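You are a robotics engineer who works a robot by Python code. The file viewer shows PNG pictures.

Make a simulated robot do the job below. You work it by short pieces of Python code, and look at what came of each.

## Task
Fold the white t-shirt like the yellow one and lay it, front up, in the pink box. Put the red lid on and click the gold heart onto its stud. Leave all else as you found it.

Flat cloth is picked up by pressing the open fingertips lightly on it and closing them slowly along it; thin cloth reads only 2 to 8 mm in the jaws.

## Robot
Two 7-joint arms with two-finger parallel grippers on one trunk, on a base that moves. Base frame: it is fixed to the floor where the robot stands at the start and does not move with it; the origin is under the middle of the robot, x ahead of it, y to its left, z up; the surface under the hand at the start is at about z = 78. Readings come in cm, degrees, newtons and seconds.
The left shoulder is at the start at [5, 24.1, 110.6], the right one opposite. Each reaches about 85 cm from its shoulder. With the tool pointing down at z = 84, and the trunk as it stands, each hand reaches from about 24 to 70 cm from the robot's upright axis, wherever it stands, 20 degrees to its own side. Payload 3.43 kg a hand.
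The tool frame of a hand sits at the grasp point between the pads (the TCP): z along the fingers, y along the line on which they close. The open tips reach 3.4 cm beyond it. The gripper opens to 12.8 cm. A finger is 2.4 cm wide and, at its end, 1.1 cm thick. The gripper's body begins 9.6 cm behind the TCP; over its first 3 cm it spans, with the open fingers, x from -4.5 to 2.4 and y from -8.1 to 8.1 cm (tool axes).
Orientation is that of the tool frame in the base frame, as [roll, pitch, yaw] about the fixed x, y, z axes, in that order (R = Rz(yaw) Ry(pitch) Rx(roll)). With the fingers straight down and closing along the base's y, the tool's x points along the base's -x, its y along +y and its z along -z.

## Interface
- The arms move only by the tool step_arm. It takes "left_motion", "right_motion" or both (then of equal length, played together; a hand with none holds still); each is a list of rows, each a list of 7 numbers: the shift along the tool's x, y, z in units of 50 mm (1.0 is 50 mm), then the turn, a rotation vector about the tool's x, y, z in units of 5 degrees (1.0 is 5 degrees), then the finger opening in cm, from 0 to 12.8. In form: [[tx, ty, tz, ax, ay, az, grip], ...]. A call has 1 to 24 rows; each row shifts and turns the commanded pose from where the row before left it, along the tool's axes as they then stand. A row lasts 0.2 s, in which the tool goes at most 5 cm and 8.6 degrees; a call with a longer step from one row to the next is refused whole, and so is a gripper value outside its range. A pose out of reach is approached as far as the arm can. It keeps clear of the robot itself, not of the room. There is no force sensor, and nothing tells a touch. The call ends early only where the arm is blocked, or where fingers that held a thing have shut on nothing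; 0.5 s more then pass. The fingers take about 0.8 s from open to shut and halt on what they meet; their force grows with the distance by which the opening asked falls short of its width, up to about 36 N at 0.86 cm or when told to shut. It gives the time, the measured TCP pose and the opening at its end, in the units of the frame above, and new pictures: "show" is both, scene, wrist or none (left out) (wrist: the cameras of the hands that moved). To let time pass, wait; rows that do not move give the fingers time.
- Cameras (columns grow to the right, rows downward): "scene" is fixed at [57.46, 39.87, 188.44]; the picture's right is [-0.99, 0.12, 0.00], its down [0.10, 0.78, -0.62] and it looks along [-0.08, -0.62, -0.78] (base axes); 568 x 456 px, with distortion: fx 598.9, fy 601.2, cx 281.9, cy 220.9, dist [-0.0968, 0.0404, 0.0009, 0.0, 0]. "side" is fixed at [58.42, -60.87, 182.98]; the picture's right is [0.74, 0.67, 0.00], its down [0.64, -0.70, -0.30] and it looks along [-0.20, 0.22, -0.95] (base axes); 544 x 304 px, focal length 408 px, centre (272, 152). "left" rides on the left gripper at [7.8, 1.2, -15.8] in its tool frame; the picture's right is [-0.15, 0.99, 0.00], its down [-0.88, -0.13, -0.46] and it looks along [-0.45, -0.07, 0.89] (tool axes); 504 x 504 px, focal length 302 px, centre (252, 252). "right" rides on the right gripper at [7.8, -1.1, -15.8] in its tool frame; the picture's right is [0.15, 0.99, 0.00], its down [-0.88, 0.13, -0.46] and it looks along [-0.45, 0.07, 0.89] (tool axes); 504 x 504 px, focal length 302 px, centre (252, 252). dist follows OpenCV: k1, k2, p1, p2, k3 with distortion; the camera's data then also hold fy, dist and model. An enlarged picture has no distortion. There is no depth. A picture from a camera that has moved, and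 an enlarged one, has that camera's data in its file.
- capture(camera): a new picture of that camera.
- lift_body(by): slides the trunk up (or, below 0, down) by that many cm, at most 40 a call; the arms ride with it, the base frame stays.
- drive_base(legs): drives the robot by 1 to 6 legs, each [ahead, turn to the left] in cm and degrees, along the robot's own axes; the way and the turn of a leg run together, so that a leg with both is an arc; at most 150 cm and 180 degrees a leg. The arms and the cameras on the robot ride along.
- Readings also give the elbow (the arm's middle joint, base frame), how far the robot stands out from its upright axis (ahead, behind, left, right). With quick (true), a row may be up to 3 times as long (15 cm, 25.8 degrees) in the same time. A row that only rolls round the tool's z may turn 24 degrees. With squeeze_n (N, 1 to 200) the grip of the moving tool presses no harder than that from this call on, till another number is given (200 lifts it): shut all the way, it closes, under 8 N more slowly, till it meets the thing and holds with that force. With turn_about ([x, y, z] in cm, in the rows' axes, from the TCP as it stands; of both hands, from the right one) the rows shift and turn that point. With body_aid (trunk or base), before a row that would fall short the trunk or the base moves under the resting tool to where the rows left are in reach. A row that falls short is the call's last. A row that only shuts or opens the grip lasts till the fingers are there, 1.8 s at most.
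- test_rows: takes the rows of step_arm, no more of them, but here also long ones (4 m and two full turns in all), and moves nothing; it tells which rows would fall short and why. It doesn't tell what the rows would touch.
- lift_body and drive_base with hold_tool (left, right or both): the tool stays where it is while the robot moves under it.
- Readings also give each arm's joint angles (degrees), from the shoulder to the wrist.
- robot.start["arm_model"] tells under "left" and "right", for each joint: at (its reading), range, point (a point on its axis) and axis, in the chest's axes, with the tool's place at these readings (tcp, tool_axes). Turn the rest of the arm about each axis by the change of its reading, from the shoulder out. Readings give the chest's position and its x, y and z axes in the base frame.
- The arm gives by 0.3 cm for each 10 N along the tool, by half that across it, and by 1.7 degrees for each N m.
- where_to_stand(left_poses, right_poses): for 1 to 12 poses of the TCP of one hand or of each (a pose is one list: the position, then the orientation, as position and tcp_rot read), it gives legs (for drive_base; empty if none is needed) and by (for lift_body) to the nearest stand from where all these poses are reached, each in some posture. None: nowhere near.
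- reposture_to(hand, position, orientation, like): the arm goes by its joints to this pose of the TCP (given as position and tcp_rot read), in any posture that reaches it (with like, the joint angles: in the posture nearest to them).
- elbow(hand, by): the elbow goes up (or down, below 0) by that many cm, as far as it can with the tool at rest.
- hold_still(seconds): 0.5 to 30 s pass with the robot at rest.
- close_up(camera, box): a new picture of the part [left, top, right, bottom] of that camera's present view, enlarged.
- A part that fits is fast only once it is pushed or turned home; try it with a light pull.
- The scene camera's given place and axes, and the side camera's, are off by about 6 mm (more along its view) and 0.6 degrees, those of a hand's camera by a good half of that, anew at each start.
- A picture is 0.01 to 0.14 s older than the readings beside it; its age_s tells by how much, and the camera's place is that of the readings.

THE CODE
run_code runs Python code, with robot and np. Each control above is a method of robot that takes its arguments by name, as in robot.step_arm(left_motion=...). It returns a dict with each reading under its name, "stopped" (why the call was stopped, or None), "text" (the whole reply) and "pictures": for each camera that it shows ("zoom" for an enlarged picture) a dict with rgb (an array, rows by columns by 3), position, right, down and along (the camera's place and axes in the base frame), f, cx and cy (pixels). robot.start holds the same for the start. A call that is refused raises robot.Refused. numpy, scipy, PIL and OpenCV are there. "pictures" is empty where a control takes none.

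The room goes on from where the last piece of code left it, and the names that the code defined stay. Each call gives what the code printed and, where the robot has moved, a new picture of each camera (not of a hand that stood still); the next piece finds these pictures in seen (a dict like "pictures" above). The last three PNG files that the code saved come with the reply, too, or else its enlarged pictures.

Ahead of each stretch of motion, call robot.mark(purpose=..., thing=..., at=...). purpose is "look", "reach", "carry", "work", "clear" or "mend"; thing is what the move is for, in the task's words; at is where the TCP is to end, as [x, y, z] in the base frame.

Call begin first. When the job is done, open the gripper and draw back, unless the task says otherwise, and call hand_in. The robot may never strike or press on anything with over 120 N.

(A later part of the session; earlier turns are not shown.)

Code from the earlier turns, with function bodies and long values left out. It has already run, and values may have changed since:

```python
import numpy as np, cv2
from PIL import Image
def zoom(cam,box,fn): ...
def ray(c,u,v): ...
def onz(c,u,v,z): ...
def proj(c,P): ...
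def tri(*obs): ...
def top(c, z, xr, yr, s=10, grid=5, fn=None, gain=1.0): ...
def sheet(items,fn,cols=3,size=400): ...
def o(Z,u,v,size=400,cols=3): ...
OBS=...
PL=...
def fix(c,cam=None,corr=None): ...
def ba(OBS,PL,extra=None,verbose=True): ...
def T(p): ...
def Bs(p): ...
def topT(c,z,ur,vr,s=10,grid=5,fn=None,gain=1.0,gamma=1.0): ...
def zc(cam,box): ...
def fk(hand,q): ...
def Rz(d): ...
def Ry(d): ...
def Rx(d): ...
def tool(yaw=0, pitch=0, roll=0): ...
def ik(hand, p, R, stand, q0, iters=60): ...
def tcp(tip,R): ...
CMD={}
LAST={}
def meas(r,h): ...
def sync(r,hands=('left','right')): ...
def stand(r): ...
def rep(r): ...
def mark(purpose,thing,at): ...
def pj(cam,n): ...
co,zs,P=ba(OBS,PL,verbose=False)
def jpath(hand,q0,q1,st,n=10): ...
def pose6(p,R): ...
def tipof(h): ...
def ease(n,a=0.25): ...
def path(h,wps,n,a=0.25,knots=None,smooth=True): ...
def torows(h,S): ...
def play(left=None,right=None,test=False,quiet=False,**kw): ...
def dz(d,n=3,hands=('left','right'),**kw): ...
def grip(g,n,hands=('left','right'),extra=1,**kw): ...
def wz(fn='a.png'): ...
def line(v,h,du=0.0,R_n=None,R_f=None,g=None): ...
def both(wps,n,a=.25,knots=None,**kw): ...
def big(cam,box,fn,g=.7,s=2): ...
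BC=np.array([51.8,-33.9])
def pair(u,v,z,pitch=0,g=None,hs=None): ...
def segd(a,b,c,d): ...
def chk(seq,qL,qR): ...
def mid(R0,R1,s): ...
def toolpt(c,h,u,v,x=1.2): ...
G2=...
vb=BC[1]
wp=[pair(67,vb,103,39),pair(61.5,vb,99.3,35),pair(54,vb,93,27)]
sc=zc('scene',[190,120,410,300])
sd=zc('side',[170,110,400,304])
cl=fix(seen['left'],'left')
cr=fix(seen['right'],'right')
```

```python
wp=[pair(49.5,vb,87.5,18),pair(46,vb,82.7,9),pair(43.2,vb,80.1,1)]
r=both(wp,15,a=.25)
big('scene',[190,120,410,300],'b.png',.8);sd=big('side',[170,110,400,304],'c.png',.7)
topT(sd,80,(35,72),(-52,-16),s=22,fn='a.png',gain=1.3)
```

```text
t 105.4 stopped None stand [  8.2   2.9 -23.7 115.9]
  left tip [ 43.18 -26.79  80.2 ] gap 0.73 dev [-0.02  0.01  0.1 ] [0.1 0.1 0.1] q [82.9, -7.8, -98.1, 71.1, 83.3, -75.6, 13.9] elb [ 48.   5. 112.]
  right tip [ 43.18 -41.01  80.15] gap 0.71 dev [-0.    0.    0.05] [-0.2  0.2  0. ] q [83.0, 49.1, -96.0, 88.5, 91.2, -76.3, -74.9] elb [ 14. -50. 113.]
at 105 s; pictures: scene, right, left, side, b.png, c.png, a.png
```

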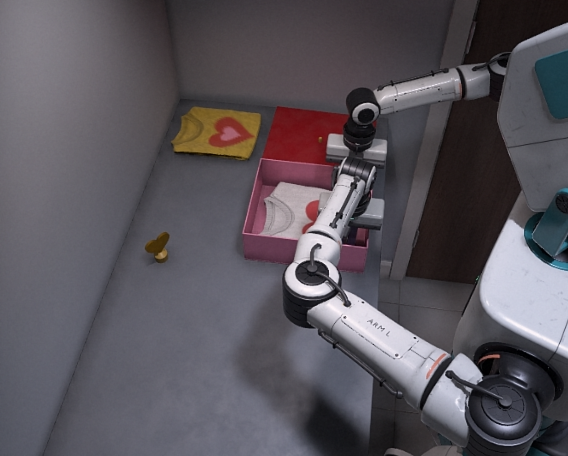

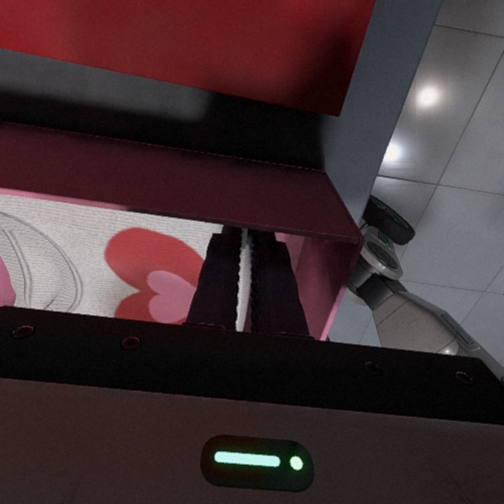

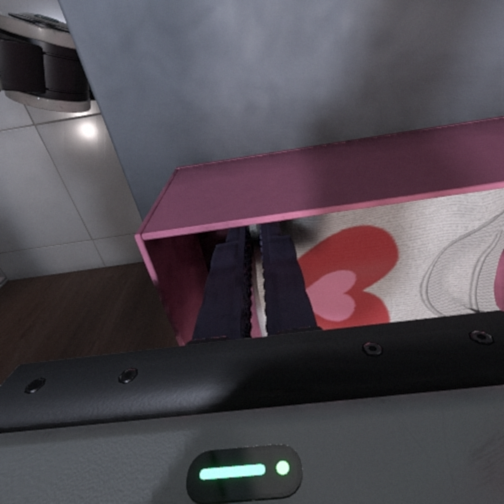

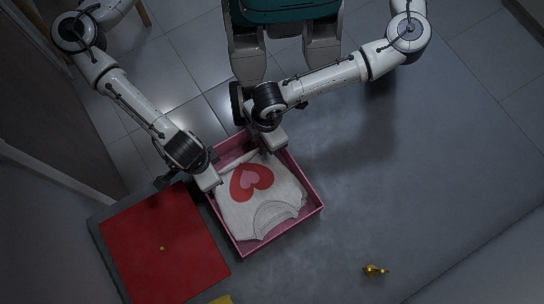

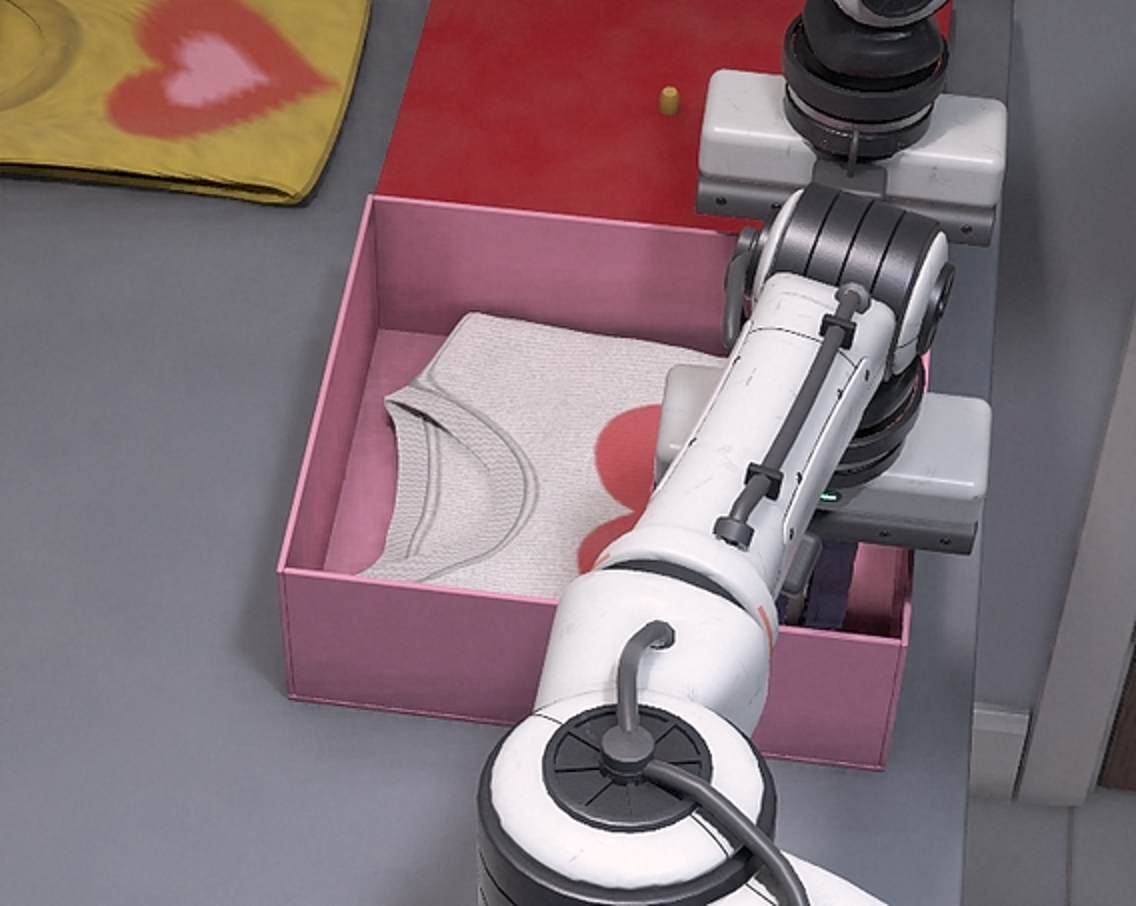

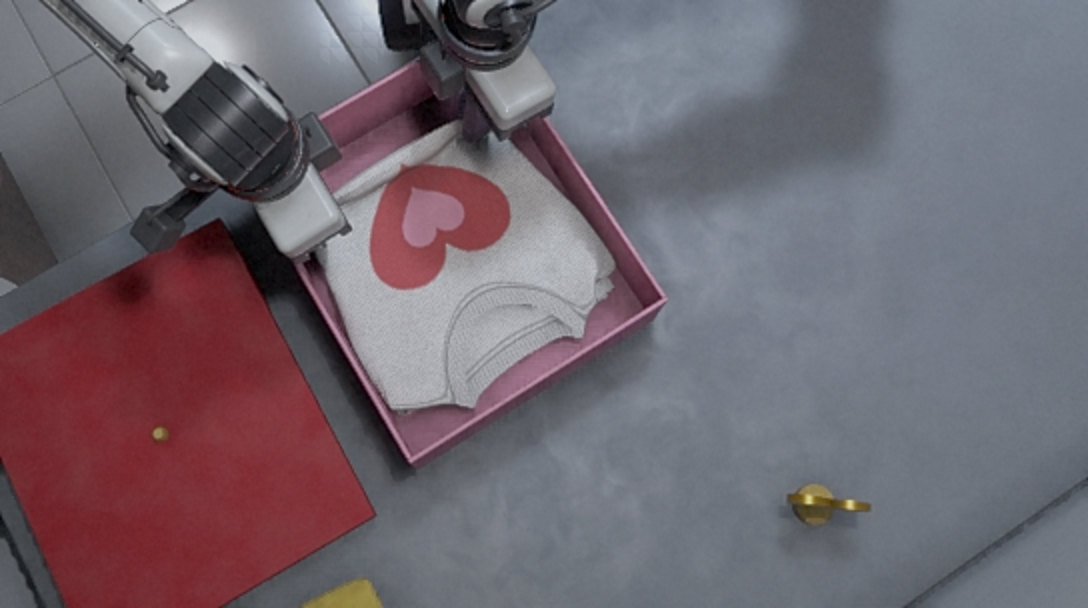

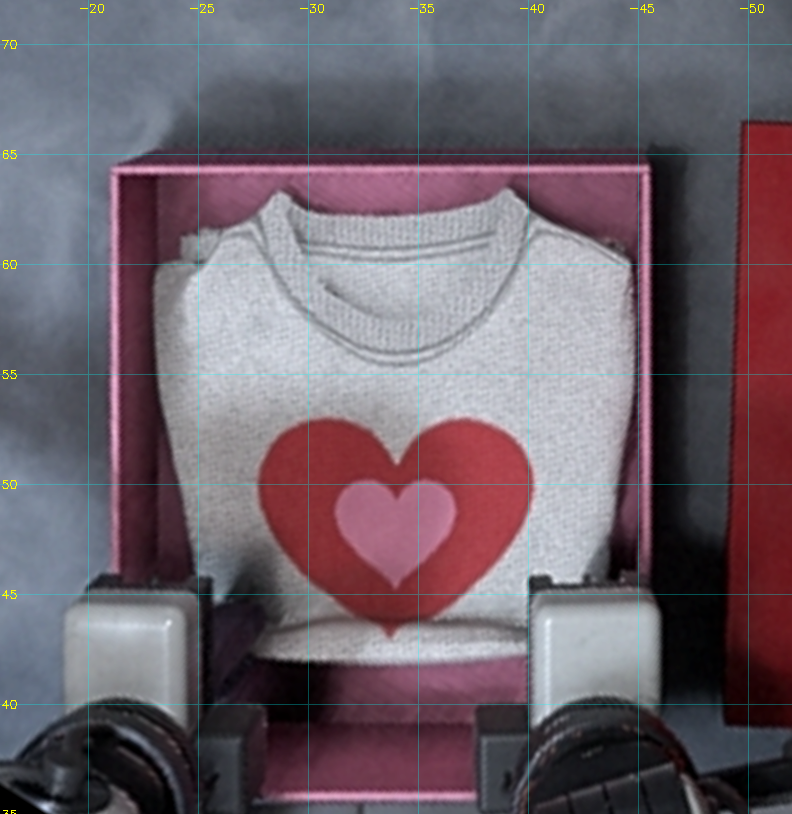

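```python
wp=[pair(42.65,vb,80.0,0,g=2.6),pair(42.6,vb,81.2,0,g=2.7),pair(42.6,vb,85,0,g=2.7),pair(42.6,vb,92,0,g=2.7,hs=7.6)]
mark('clear','white t-shirt',tcp(wp[-1][0][0],wp[-1][0][1]))
r=both(wp,13,a=.15,knots=[4,6,9,13])
big('scene',[190,120,410,300],'b.png',.8);sd=big('side',[170,110,400,304],'c.png',.7)
topT(sd,80,(35,72),(-52,-16),s=22,fn='a.png',gain=1.3)
```

```text
t 108.5 stopped None stand [  8.2   2.9 -23.7 115.7]
  left tip [ 42.52 -26.26  92.04] gap 2.67 dev [-0.09  0.04  0.04] [ 0.  -0.3  0.1] q [94.4, -5.9, -89.4, 75.7, 92.3, -85.5, 15.5] elb [ 48.   6. 118.]
  right tip [ 42.55 -41.57  92.05] gap 2.62 dev [-0.05 -0.07  0.05] [-0. -0.  0.] q [96.4, 51.1, -93.4, 90.4, 99.8, -89.9, -74.4] elb [ 13. -51. 118.]
at 108 s; pictures: scene, right, left, side, b.png, c.png, a.png
```

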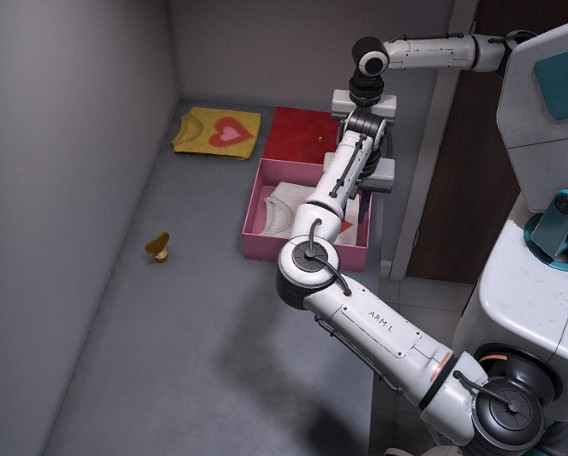

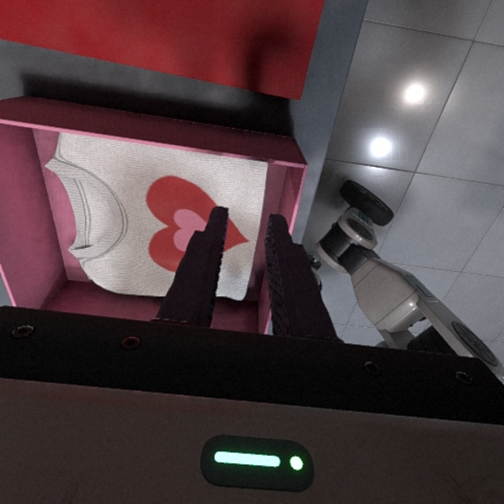

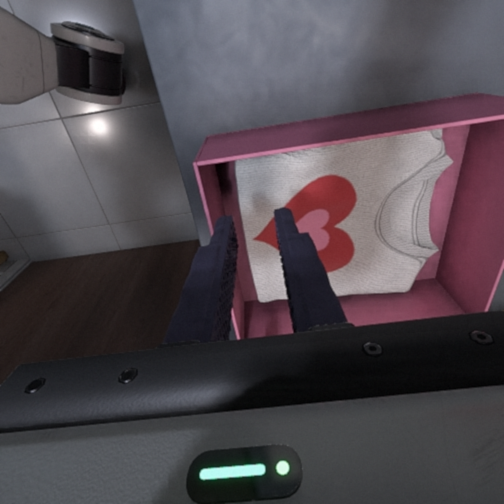

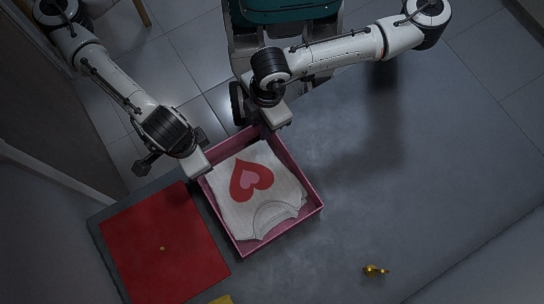

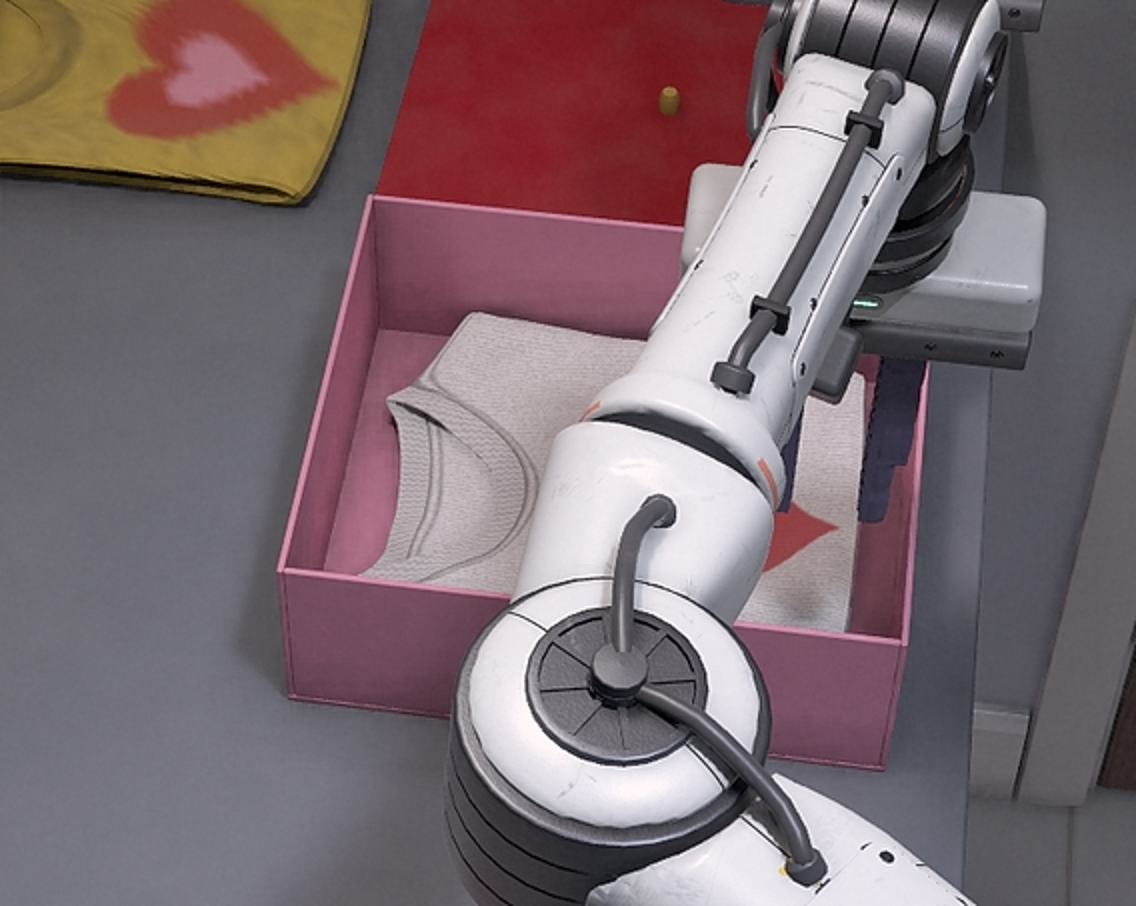

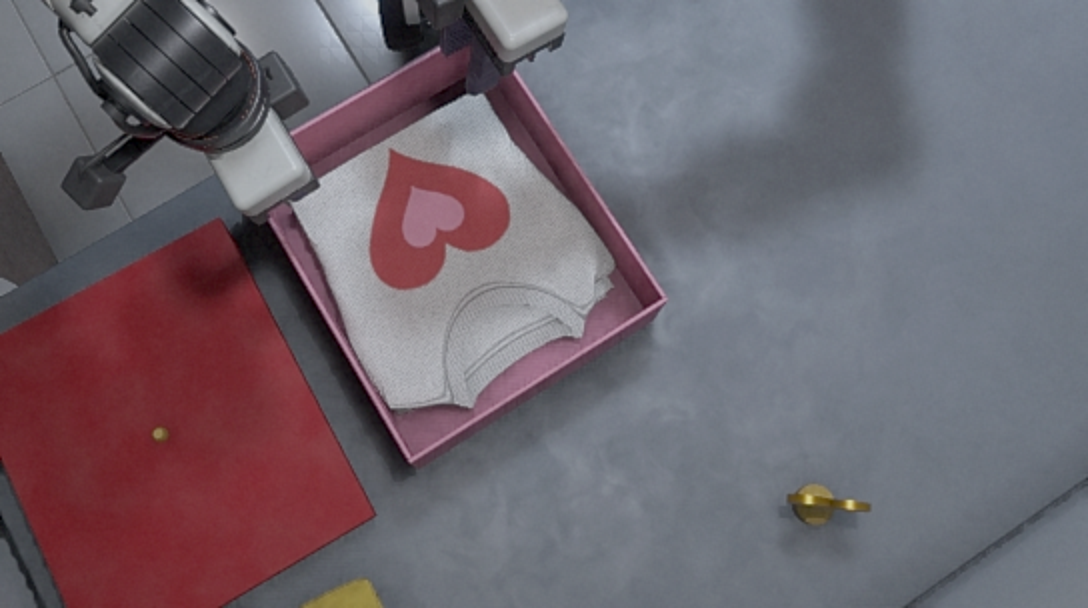

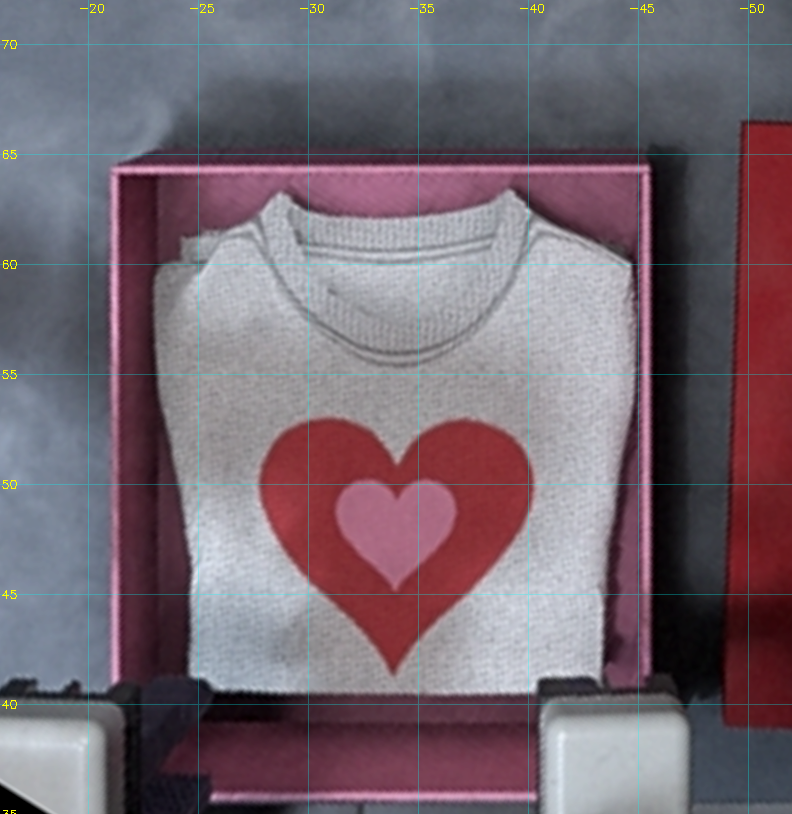

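```python
zr_=big('right',[30,110,290,370],'a.png',.7);zl_=big('left',[225,100,485,360],'b.png',.7);zs_=big('side',[200,135,330,255],'c.png',.7)
```

```text
at 108 s; pictures: a.png, b.png, c.png
```

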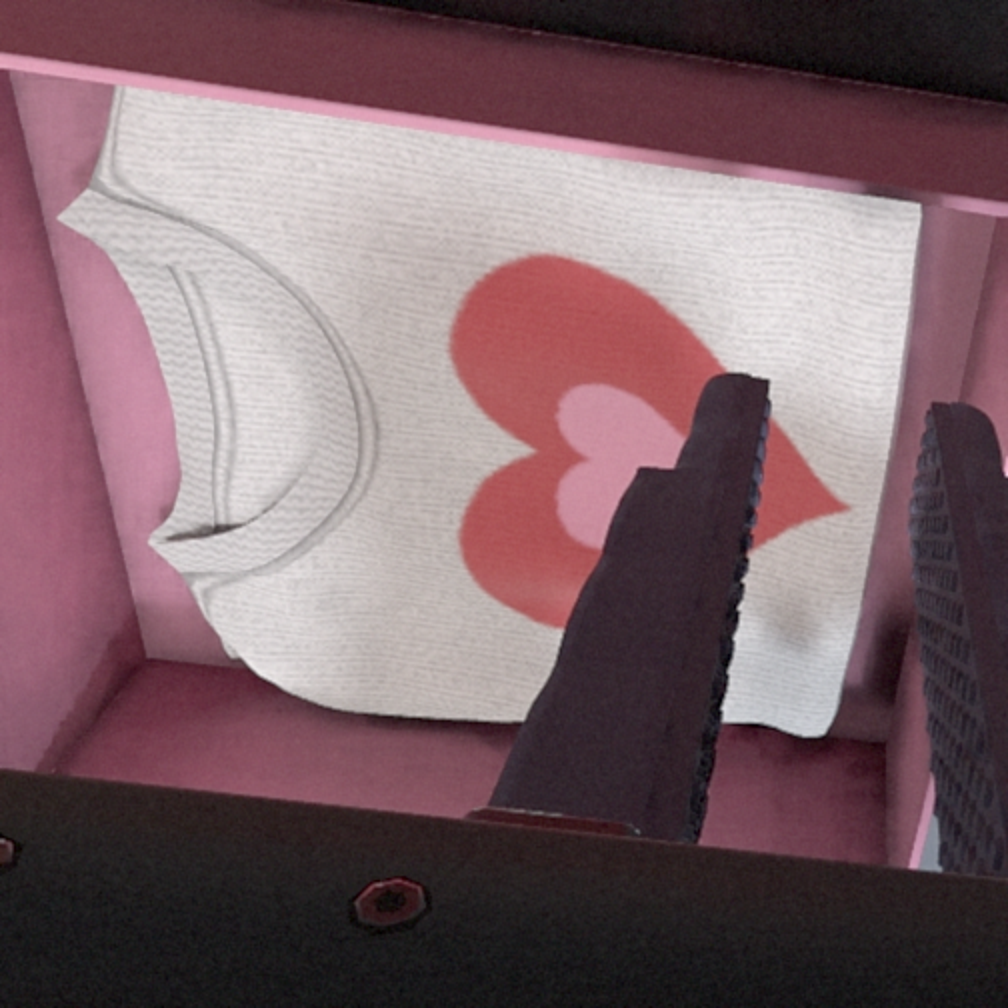

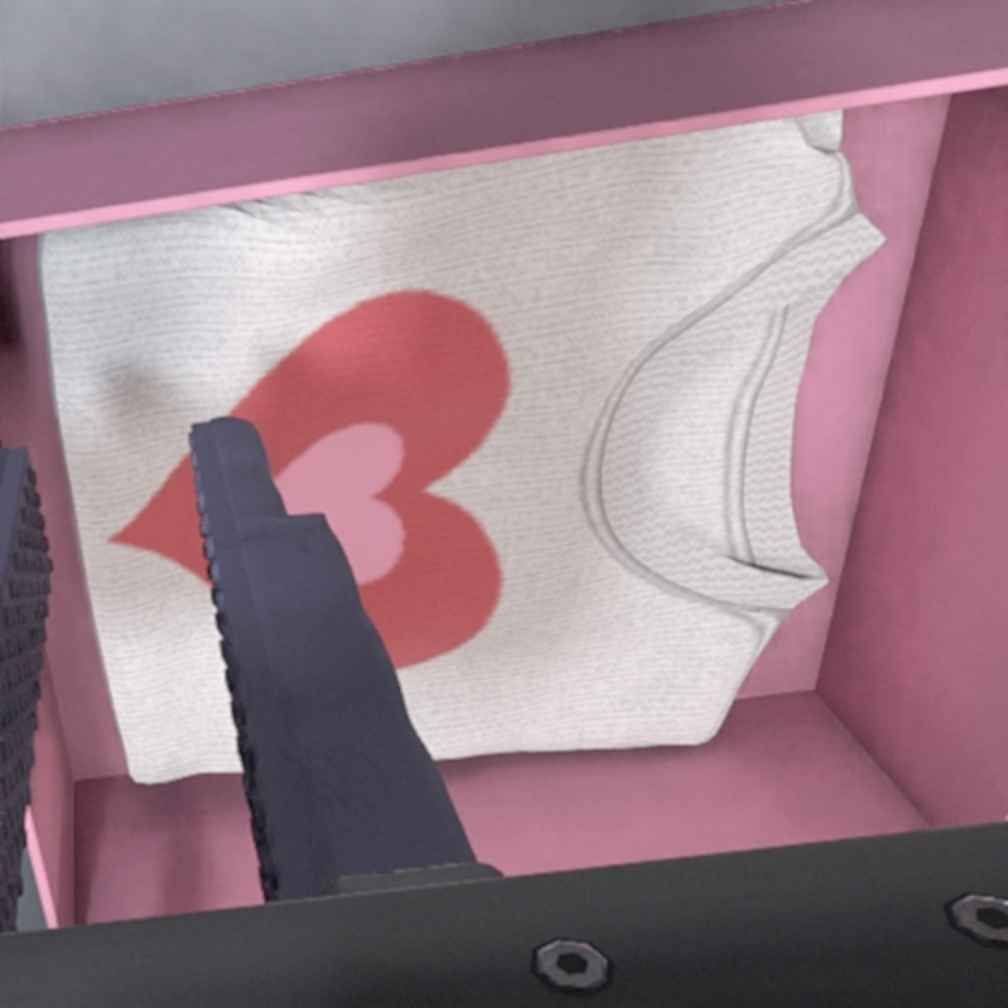

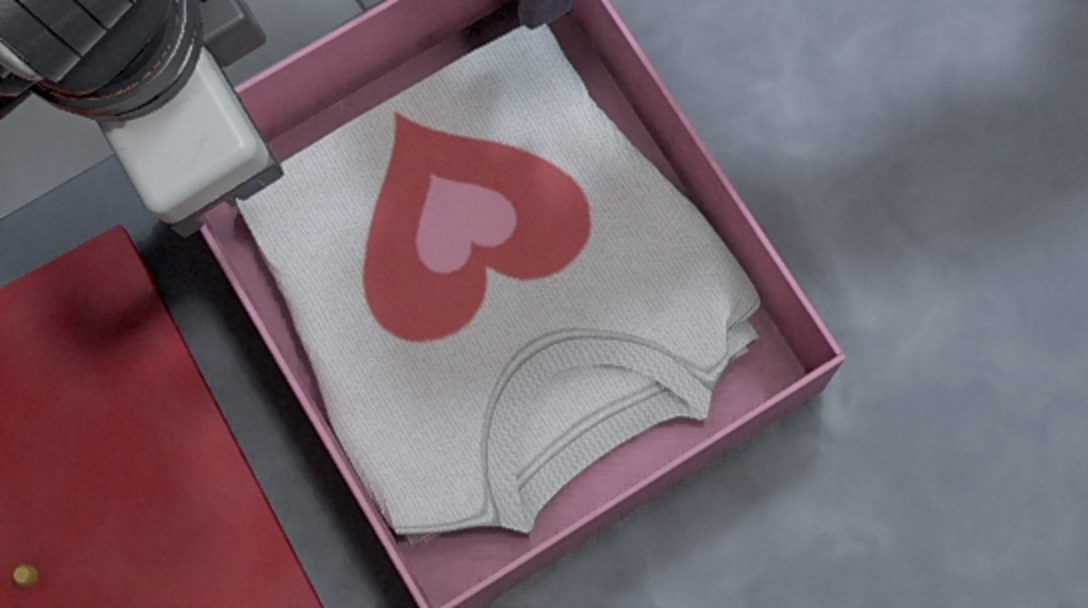

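```python
def t2(*ob):
    p,e=tri(*[(c,u/2,v/2) for c,u,v in ob]);return T(p).round(2),e
print('htip',t2((zr_,851,508),(zl_,108,540),(zs_,396,112)))
print('notch',t2((zr_,535,452),(zl_,425,490),(zs_,486,266)))
print('colR',t2((zr_,56,218),(zl_,829,581),(zs_,528,533)))
print('colL',t2((zr_,148,543),(zl_,886,239),(zs_,707,420)))
print('shR',t2((zl_,708,743),(zs_,396,531)))
print('foldR',t2((zl_,135,780),(zs_,237,201)))
print('foldL',t2((zr_,824,736),(zs_,545,24)))
print('shL',t2((zr_,290,695),(zs_,757,296)))
print('floor',t2((zr_,146,659),(zs_,806,373)))
zy=zc('scene',[160,90,280,180]);zys=zc('side',[195,274,255,304])
Image.fromarray(np.vstack([zy['rgb'][:,:544],zys['rgb']])).save('a.png')
```

```text
htip (array([ 41.58, -33.78,  80.82]), [0.2, 0.22, 0.09])
notch (array([ 50.93, -33.95,  80.19]), [0.23, 0.24, 0.1])
colR (array([ 63.4 , -39.11,  80.14]), [0.21, 0.24, 0.12])
colL (array([ 63.28, -28.56,  79.53]), [0.22, 0.27, 0.15])
shR (array([ 60.01, -44.67,  80.64]), [0.05, 0.05])
foldR (array([ 41.12, -43.25,  80.54]), [0.23, 0.23])
foldL (array([ 41.48, -24.73,  80.75]), [0.07, 0.07])
shL (array([ 59.5 , -23.11,  80.06]), [0.02, 0.02])
floor (array([ 64.24, -23.3 ,  79.58]), [0.26, 0.26])
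at 108 s; pictures: a.png
```

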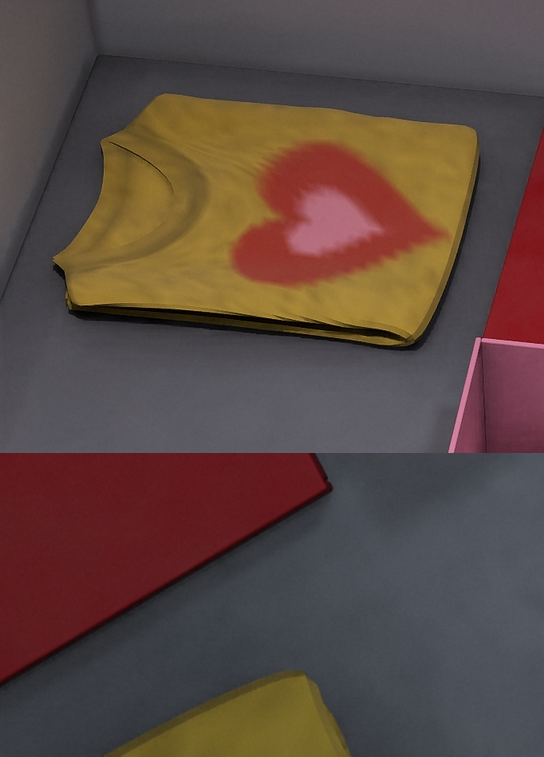

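```python
P['lidFarL']=Bs([66.4,-49.75,79.75])
G3=sheet([('left',pj('left','boxNearL'),42),('right',pj('right','boxNearR'),42),('right',pj('right','lidNearL'),42),('side',pj('side','lidFarL'),25),('side',pj('side','lidNearL'),25),('side',pj('side','stud'),25)],'a.png')
for i,(z,n) in enumerate(zip(G3,('boxNearL','boxNearR','lidNearL','lidFarL','lidNearL','stud'))): print(n,(proj(fix(z),P[n])+[400*(i%3),400*(i//3)]).round(0))
G4=sheet([('side',pj('side','boxFarL'),25),('side',pj('side','boxFarR'),25),('side',pj('side','lidNearR'),25),('scene',pj('scene','boxFarL'),38),('scene',pj('scene','boxNearL'),38),('scene',(277,107),38)],'b.png')
for i,(z,n) in enumerate(zip(G4,('boxFarL','boxFarR','lidNearR','boxFarL','boxNearL'))): print(n,(proj(fix(z),P[n])+[400*(i%3),400*(i//3)]).round(0))
```

```text
boxNearL [202. 198.]
boxNearR [601. 202.]
lidNearL [1001.  198.]
lidFarL [201. 599.]
lidNearL [597. 600.]
stud [998. 603.]
boxFarL [203. 204.]
boxFarR [601. 202.]
lidNearR [998. 201.]
boxFarL [203. 601.]
boxNearL [602. 600.]
at 108 s; pictures: a.png, b.png
```

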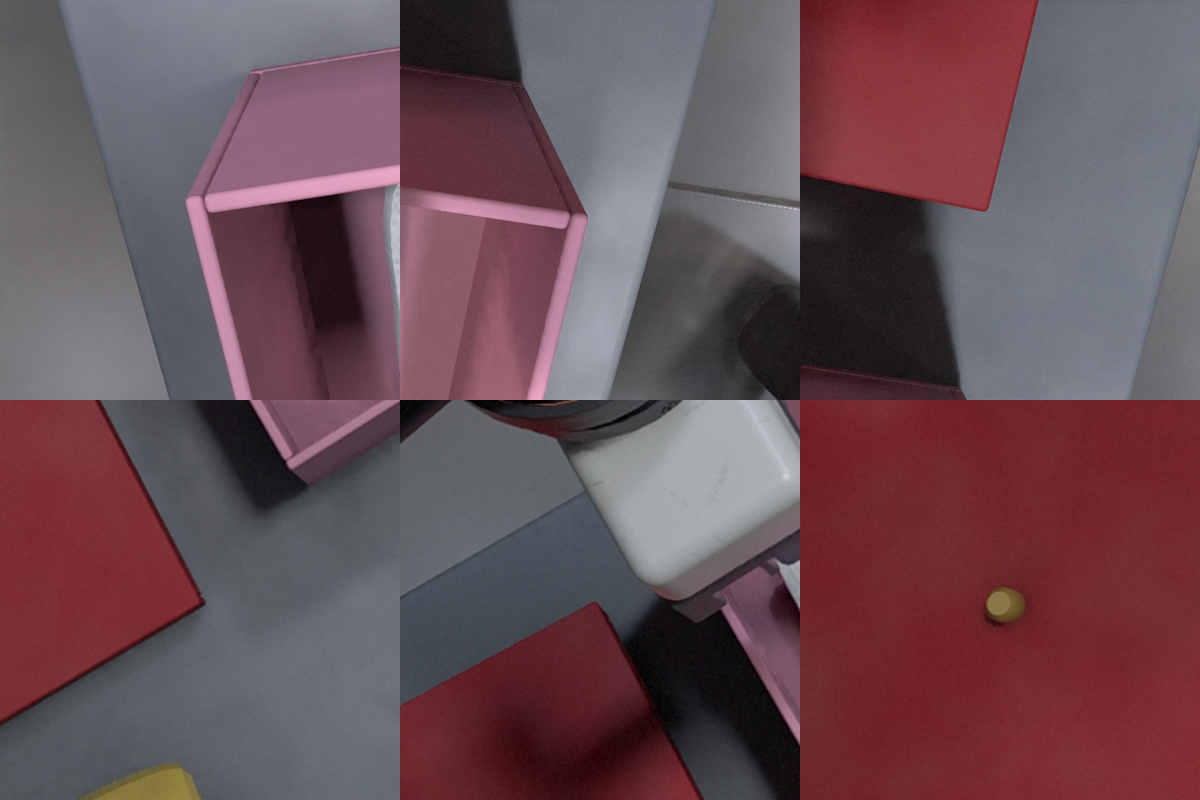

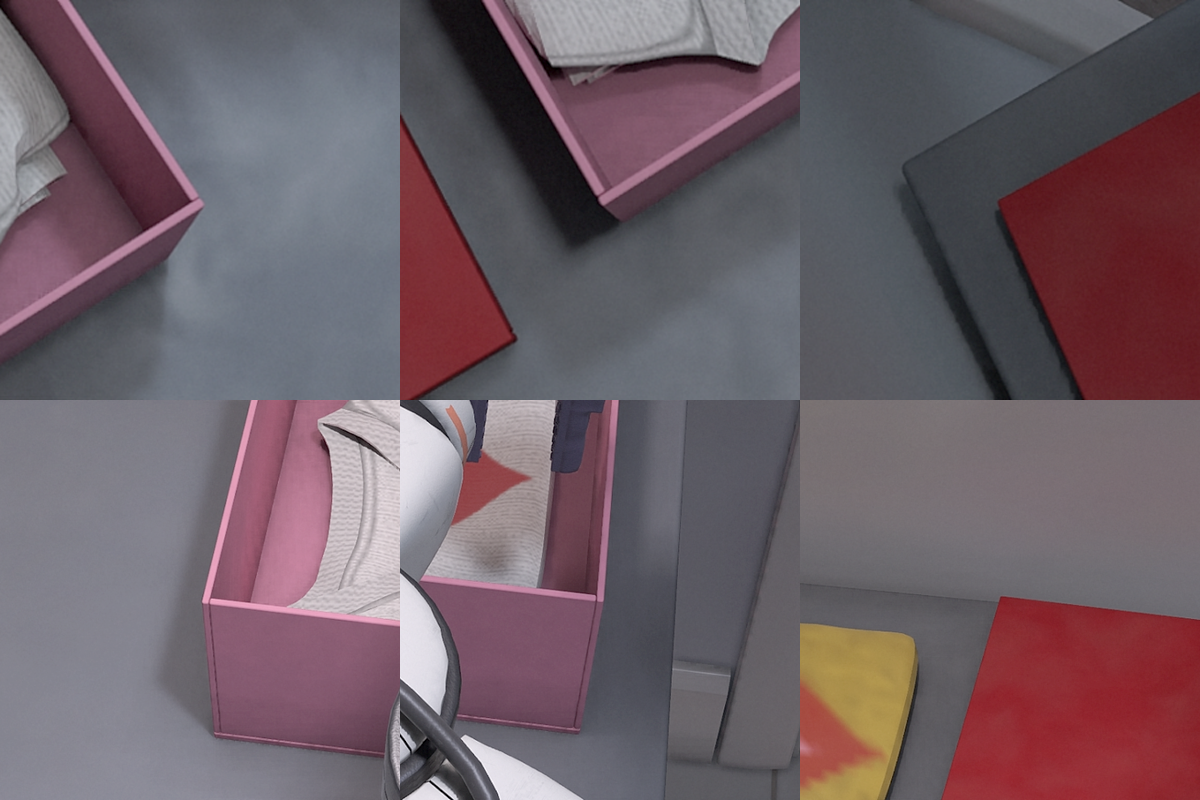

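```python
OBS['boxNearL']+=[o(G3,188,198),o(G4,604,596)];OBS['boxNearR'].append(o(G3,588,214));OBS['lidNearL'].append(o(G3,988,212))
def raw(c,cam,src): return dict(c,cam=cam,**{kk:src[kk] for kk in ('position','right','down','along')})
rr_,rl_,rs_=raw(zr_,'right',seen['right']),raw(zl_,'left',seen['left']),raw(zs_,'side',seen['side'])
OBS['htip2']=[(rr_,425.3,253.8),(rl_,53.8,269.8),(rs_,197.8,55.8)]
OBS['notch2']=[(rr_,267.3,225.8),(rl_,212.3,244.8),(rs_,242.8,132.8)]
OBS['colR2']=[(rr_,27.8,108.8),(rl_,414.3,290.3),(rs_,263.8,266.3)]
OBS['colL2']=[(rr_,73.8,271.3),(rl_,442.8,119.3),(rs_,353.3,209.8)]
co,zs,P=ba(OBS,PL,extra=lambda P,zs:[(zs['t']-77.98)/0.07]);CORR=co
for n in ('boxFarL','boxFarR','boxNearR','boxNearL','stud','lidNearL','lidNearR','hnotch'): print(n,T(P[n]).round(2))
print('lidFarL',T(onz(fix(G3[3]),203,203,zs['l'])),'lidFarR',T(onz(fix(G4[5]),200,197,zs['l'])))
```

```text
cost 32.00850910824989 106
{'scene': array([ 0.05,  0.05,  0.89,  0.62, -0.23,  0.13]), 'side': array([ 0.71, -0.09, -0.26,  0.21,  0.01, -0.08]), 'left': array([-0.2 , -0.15,  0.03,  0.12,  0.05, -0.04]), 'right': array([ 0.2 ,  0.05, -0.08,  0.27,  0.26,  0.18])}
{'b': np.float64(87.47928333197267), 'l': np.float64(79.78278765171186), 't': np.float64(78.02890690629877)} [0.06 0.12 0.05]
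hemR [ 35.48 -18.12  78.14] [0.03 0.04 0.07] [0.04, 0.02, 0.03, 0.01, 0.06, 0.01]
hemL [44.47 14.02 78.19] [0.06 0.06 0.1 ] [0.01, 0.03, 0.03]
tabFL [43.44 26.56 77.88] [0.07 0.1  0.11] [0.03, 0.03]
tabFR [ 13.19 -81.42  77.84] [0.09 0.09 0.11] [0.03, 0.03]
htip [61.73 -8.15 78.34] [0.05 0.04 0.08] [0.0, 0.03, 0.01, 0.03]
ptip [65.39 -9.2  78.36] [0.06 0.05 0.08] [0.03, 0.03, 0.02]
slRlow [ 58.27 -28.33  78.35] [0.04 0.04 0.08] [0.03, 0.03, 0.04, 0.0]
pitR [ 60.74 -25.41  78.21] [0.05 0.04 0.08] [0.01, 0.02, 0.01]
pitL [69.81  7.16 78.22] [0.08 0.07 0.09] [0.01, 0.01]
slLlow [69.29 10.92 78.35] [0.08 0.06 0.1 ] [0.02, 0.04, 0.04]
colR [ 81.99 -19.44  78.2 ] [0.07 0.06 0.09] [0.0, 0.0]
colL [84.92 -9.04 78.25] [0.07 0.06 0.08] [0.01, 0.02, 0.02]
boxFarL [ 56.42 -39.2   87.48] [0.03 0.03 0.06] [0.01, 0.01, 0.04, 0.05, 0.0]
boxFarR [ 50.29 -60.92  87.49] [0.04 0.04 0.06] [0.06, 0.07, 0.06, 0.07, 0.02]
boxNearR [ 24.8  -53.77  87.45] [0.04 0.04 0.07] [0.04, 0.02, 0.02, 0.02]
boxNearL [ 30.9  -32.03  87.5 ] [0.03 0.04 0.07] [0.03, 0.08, 0.02, 0.0, 0.04, 0.08]
boxFarLbot [ 56.47 -39.27  78.01] [0.04 0.05 0.08] [0.02, 0.02, 0.01]
stud [ 33.81 -72.71  81.21] [0.07 0.08 0.14] [0.04, 0.04]
lidNearL [ 24.28 -57.34  79.78] [0.05 0.04 0.12] [0.01, 0.03, 0.04]
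lidNearR [ 17.16 -79.7   79.79] [0.09 0.09 0.12] [0.01, 0.01]
hnotch [ 75.09 -42.05  84.38] [0.06 0.06 0.1 ] [0.05, 0.06, 0.06]
htip2 [ 30.79 -43.68  80.71] [0.04 0.05 0.1 ] [0.06, 0.01, 0.04]
notch2 [ 39.77 -46.37  80.12] [0.04 0.05 0.1 ] [0.08, 0.04, 0.08]
colR2 [ 50.39 -54.7   80.14] [0.05 0.05 0.09] [0.02, 0.02, 0.02]
colL2 [ 53.12 -44.5   79.52] [0.05 0.05 0.09] [0.03, 0.03, 0.04]
boxFarL [ 64.94 -22.43  87.48]
boxFarR [ 64.92 -45.    87.49]
boxNearR [ 38.45 -45.03  87.45]
boxNearL [ 38.42 -22.45  87.5 ]
stud [ 52.26 -60.82  81.21]
lidNearL [ 38.92 -48.61  79.78]
lidNearR [ 38.12 -72.06  79.79]
hnotch [ 83.68 -20.12  84.38]
lidFarL [ 66.37 -49.51  79.78] lidFarR [ 65.55 -73.05  79.78]
at 108 s; pictures: none, as the robot has not moved
```

```python
ZT=77.98
BOX=np.array([51.68,-33.73]);STUD=np.array([52.25,-60.81])
hs=sheet([('side',(376,270),25),('scene',(158,247),38)],'a.png',cols=2,size=600)
r=LAST['r']
for hd in (18,24,30):
    s_=(8.2,2.9,hd,115.6);q=r['right_joint angles']
    for nm,tip,R in [('hold',tipof('right'),CMD['right'][1]),('stud',(*STUD,80),tool(50)),('up',(*STUD,91),tool(50)),('box',(*BOX,91),tool(52)),('heart0',(83.7,-20.1,81.5),tool(52)),('heartup',(83.7,-20.1,90),tool(52)),('set',(*BOX,92),tool(52))]:
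        q1,e,pts=ik('right',tcp(tip,R),R,s_,q,100);print(hd,nm,q1.round(0),round(e,2),pts[3].round(0))
        if e<.1:q=q1
```

```text
18 hold [ 76. 127. -77. 119. 104. -86. -79.] 0.0 [ 13. -48. 120.]
18 stud [ 65. 101. -91.  65. 106. -69. -71.] 0.0 [ 27. -49. 117.]
18 up [ 60. 106. -68.  67. 100. -86. -69.] 0.0 [ 25. -49. 120.]
18 box [ 52. 105. -54. 118.  98. -85. -18.] 0.0 [ 26. -49. 121.]
18 heart0 [ 79.  25. -57.  14.  59. -85. -47.] 2.64 [ 51. -21. 111.]
18 heartup [ 87.  25. -56.  14.  56. -93. -47.] 2.27 [ 51. -21. 115.]
18 set [ 44. 107. -46. 118. 100. -83. -19.] 0.0 [ 26. -48. 122.]
24 hold [ 78. 137. -81. 120. 104. -86. -83.] 0.0 [ 13. -46. 120.]
24 stud [  75.  109. -102.   65.  106.  -69.  -74.] 0.0 [ 27. -48. 117.]
24 up [ 65. 114. -78.  68. 103. -84. -72.] 0.0 [ 25. -48. 121.]
24 box [ 56. 117. -63. 121. 101. -79. -21.] 0.0 [ 25. -47. 123.]
24 heart0 [ 80.  30. -58.   9.  62. -85. -51.] 0.45 [ 53. -19. 112.]
24 heartup [ 90.  30. -63.   8.  63. -93. -51.] 0.09 [ 54. -19. 116.]
24 set [ 169.  -22.   -9.    3.  117. -114. -171.] 133.69 [ 21.  -5. 144.]
30 hold [ 82. 146. -83. 120. 103. -88. -87.] 0.89 [ 13. -44. 119.]
30 stud [  92.  119. -108.   64.   96.  -75.  -76.] 0.0 [ 27. -46. 115.]
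30 up [ 74. 122. -85.  67. 101. -86. -75.] 0.0 [ 26. -46. 120.]
30 box [ 64. 127. -73. 123. 101. -78. -25.] 0.0 [ 25. -45. 124.]
30 heart0 [ 74.  49. -67.  32.  75. -87. -41.] 0.0 [ 54. -24. 111.]
30 heartup [ 86.  51. -75.  36.  79. -95. -39.] 0.0 [ 54. -25. 115.]
30 set [ 67. 127. -72. 123. 101. -82. -25.] 0.0 [ 24. -46. 123.]
at 108 s; pictures: a.png
```

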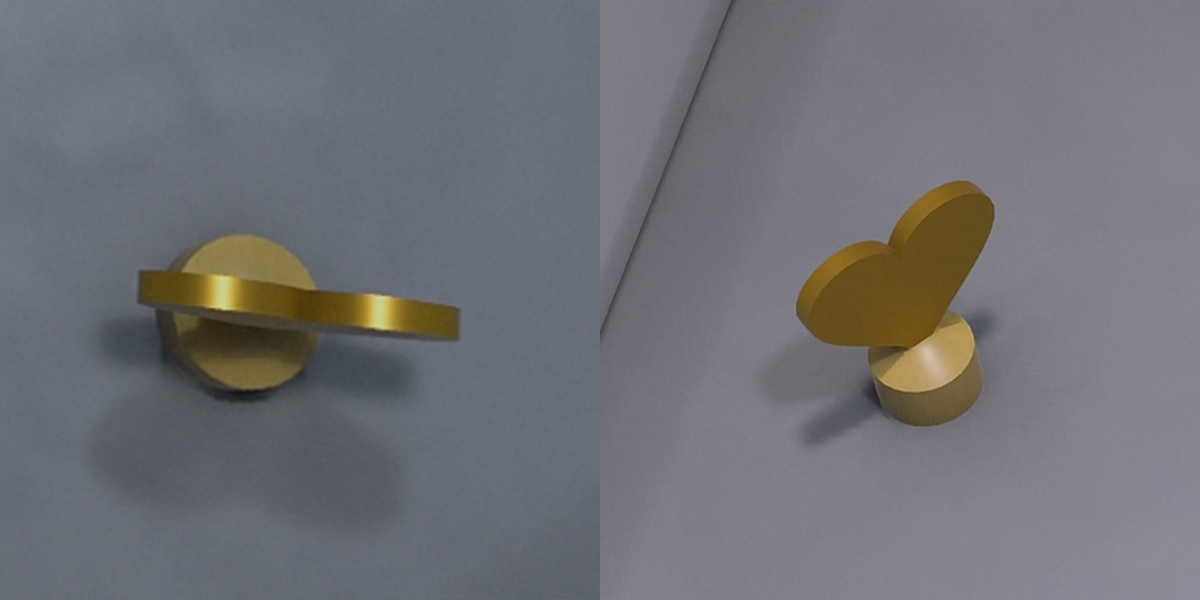

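```python
s_,c_=fix(hs[0]),fix(hs[1])
a_=T(onz(s_,138,286,83.8));b_=T(onz(s_,459,325,83.8));print(a_,b_,'dir',np.degrees(np.arctan2(b_[1]-a_[1],b_[0]-a_[0])),'w',np.linalg.norm(a_-b_))
print('base top centre',T(tri((s_,243,312),(c_,321,352))[0]),'notch',T(tri((s_,303,306),(c_,288,246))[0]))
print('base bottom',T(onz(c_,329,392,ZT)),'thick',np.linalg.norm(T(onz(s_,380,295,85))-T(onz(s_,376,330,85))),'base dia',np.linalg.norm(T(onz(s_,243,234,79.6))-T(onz(s_,243,391,79.6))))
def virt(hd,seq,hand='right',ax=(8.2,2.9)):
    cur=stand(LAST['r']);Rv=Rz(cur[2]-hd);c0=np.array([cur[0],cur[1],0]);c1=np.array([ax[0],ax[1],0])
    S=[(Rv@(np.array(t,float)-c1)+c0,Rv@R,3.0) for t,R in seq]
    print(hd,robot.test_rows(**{hand+'_motion':torows(hand,S)[0]})['text'])
for hd in (24,28):
    virt(hd,[(tipof('right'),CMD['right'][1]),((*STUD,86),tool(50)),((*STUD,80),tool(50)),((*STUD,91),tool(50)),((*BOX,91),tool(52)),((*BOX,88),tool(52)),((*BOX,95),tool(52)),((80,-21,92),tool(52)),((83.7,-20.1,88),tool(52)),((83.7,-20.1,81.5),tool(52)),((82,-20.1,92),tool(52)),((*BOX,95),tool(52)),((*BOX,91),tool(52))])
```

```text
[ 81.74 -22.46  83.8 ] [ 85.63 -17.57  83.8 ] dir 51.5122917306252 w 6.2535331670051715
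base top centre [ 83.67 -20.08  79.49] notch [ 83.73 -20.07  84.46]
base bottom [ 83.62 -19.77  77.98] thick 0.6609428521036002 base dia 3.074528504616535
24 right hand would fall short: row 10 (row 10: joint 4 at its end (1 is at the shoulder); short by 3.3 cm and 0.0 degrees; another posture of the arm reaches the last pose; with body_aid the robot looks for a place from which the rows are in reach)
28 every row is in reach
at 108 s; pictures: scene, side
```

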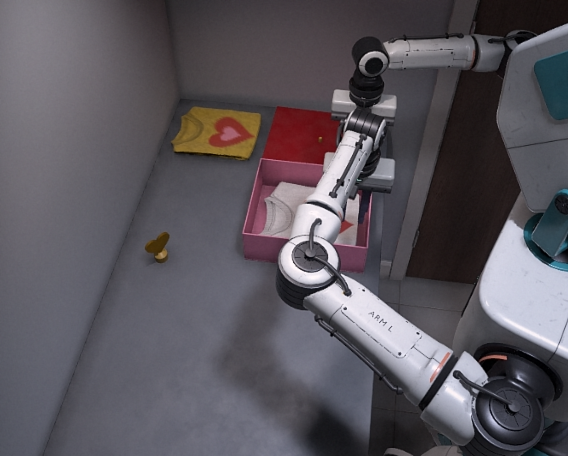

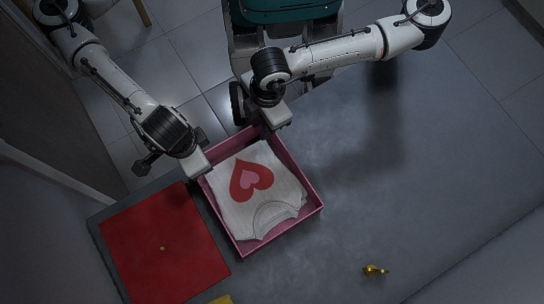

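```python
RS=tool(49.5)
mark('reach','red lid, by its stud',tcp((*STUD,79.9),RS))
S=path('right',[((49.5,-53,91),tool(56),3.2)],9,a=.35)
r=play(right=S)
r=robot.drive_base(legs=[[0,53.5]],hold_tool='right');rep(r);sync(r)
```

```text
t 110.7 stopped None stand [  8.2   2.9 -23.7 115.7]
  left tip [ 42.51 -26.28  92.  ] gap 2.67 dev [-0.11  0.02 -0.  ] [ 0.  -0.3  0.1] q [94.3, -5.9, -89.4, 75.7, 92.3, -85.5, 15.5] elb [ 48.   6. 118.]
  right tip [ 49.45 -53.05  91.04] gap 3.02 dev [-0.05 -0.04  0.04] [-0.1 -0.  -0.1] q [94.3, 37.1, -94.3, 53.7, 93.6, -90.7, -63.1] elb [ 20. -47. 118.]
t 118.8 stopped None stand [  8.2   2.9  28.  115.8]
  left tip [52.41 11.72 92.05] gap 2.67 dev [ 9.54 37.88  0.05] [ 0.2  0.1 51.8] q [94.0, -6.0, -89.0, 75.2, 92.2, -86.0, 15.2] elb [ 31.  36. 118.]
  right tip [ 47.62 -54.34  91.06] gap 3.02 dev [-1.88 -1.35  0.06] [ 0.1  0.  -2. ] q [101.5, 131.1, -87.0, 92.4, 83.0, -101.9, -65.7] elb [ 19. -47. 112.]
at 119 s; pictures: scene, right, left, side
```

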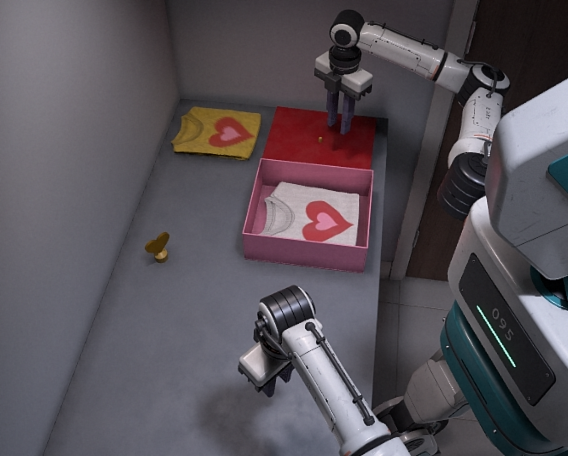

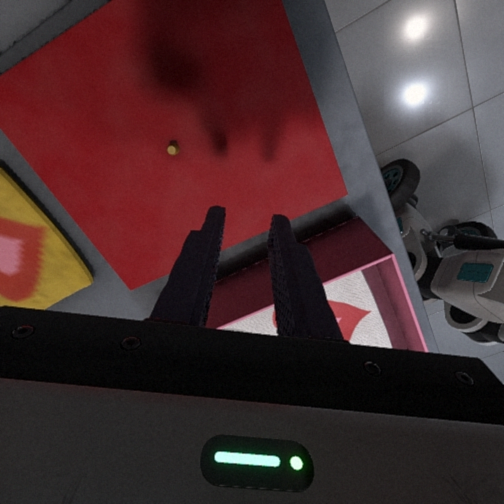

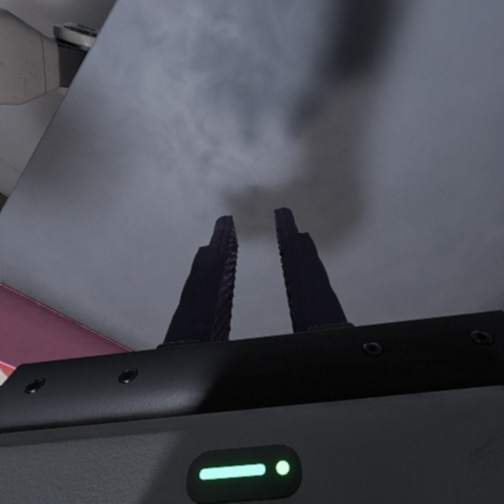

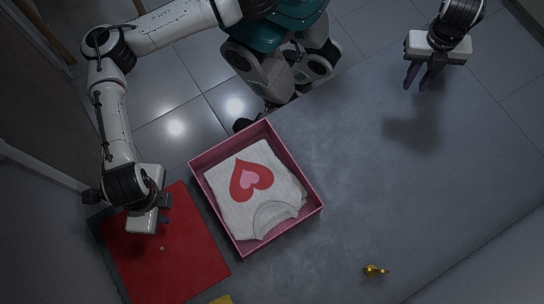

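```python
P['lidFarL']=Bs([66.37,-49.51,79.78])
ns=('stud','lidNearL','lidFarL','boxNearR')
G5=sheet([('right',pj('right',n),42) for n in ns]+[('side',pj('side','boxNearL'),25),('side',pj('side','boxNearR'),25)],'a.png')
for i,(z,n) in enumerate(zip(G5,ns+('boxNearL','boxNearR'))): print(n,(proj(fix(z),P[n])+[400*(i%3),400*(i//3)]).round(0))
big('side',[180,110,340,270],'b.png')
virt(stand(LAST['r'])[2],[((*STUD,86),tool(50)),((*STUD,80),tool(50)),((*STUD,91),tool(50)),((*BOX,91),tool(52)),((*BOX,88),tool(52)),((*BOX,95),tool(52)),((80,-21,92),tool(52)),((83.7,-20.1,88),tool(52)),((83.7,-20.1,81.5),tool(52)),((82,-20.1,92),tool(52)),((*BOX,95),tool(52)),((*BOX,91),tool(52))],ax=stand(LAST['r'])[:2])
```

```text
stud [200. 200.]
lidNearL [601. 201.]
lidFarL [1002.  199.]
boxNearR [202. 602.]
boxNearL [598. 602.]
boxNearR [1001.  603.]
27.981628362633955 every row is in reach
at 119 s; pictures: scene, side, a.png, b.png
```

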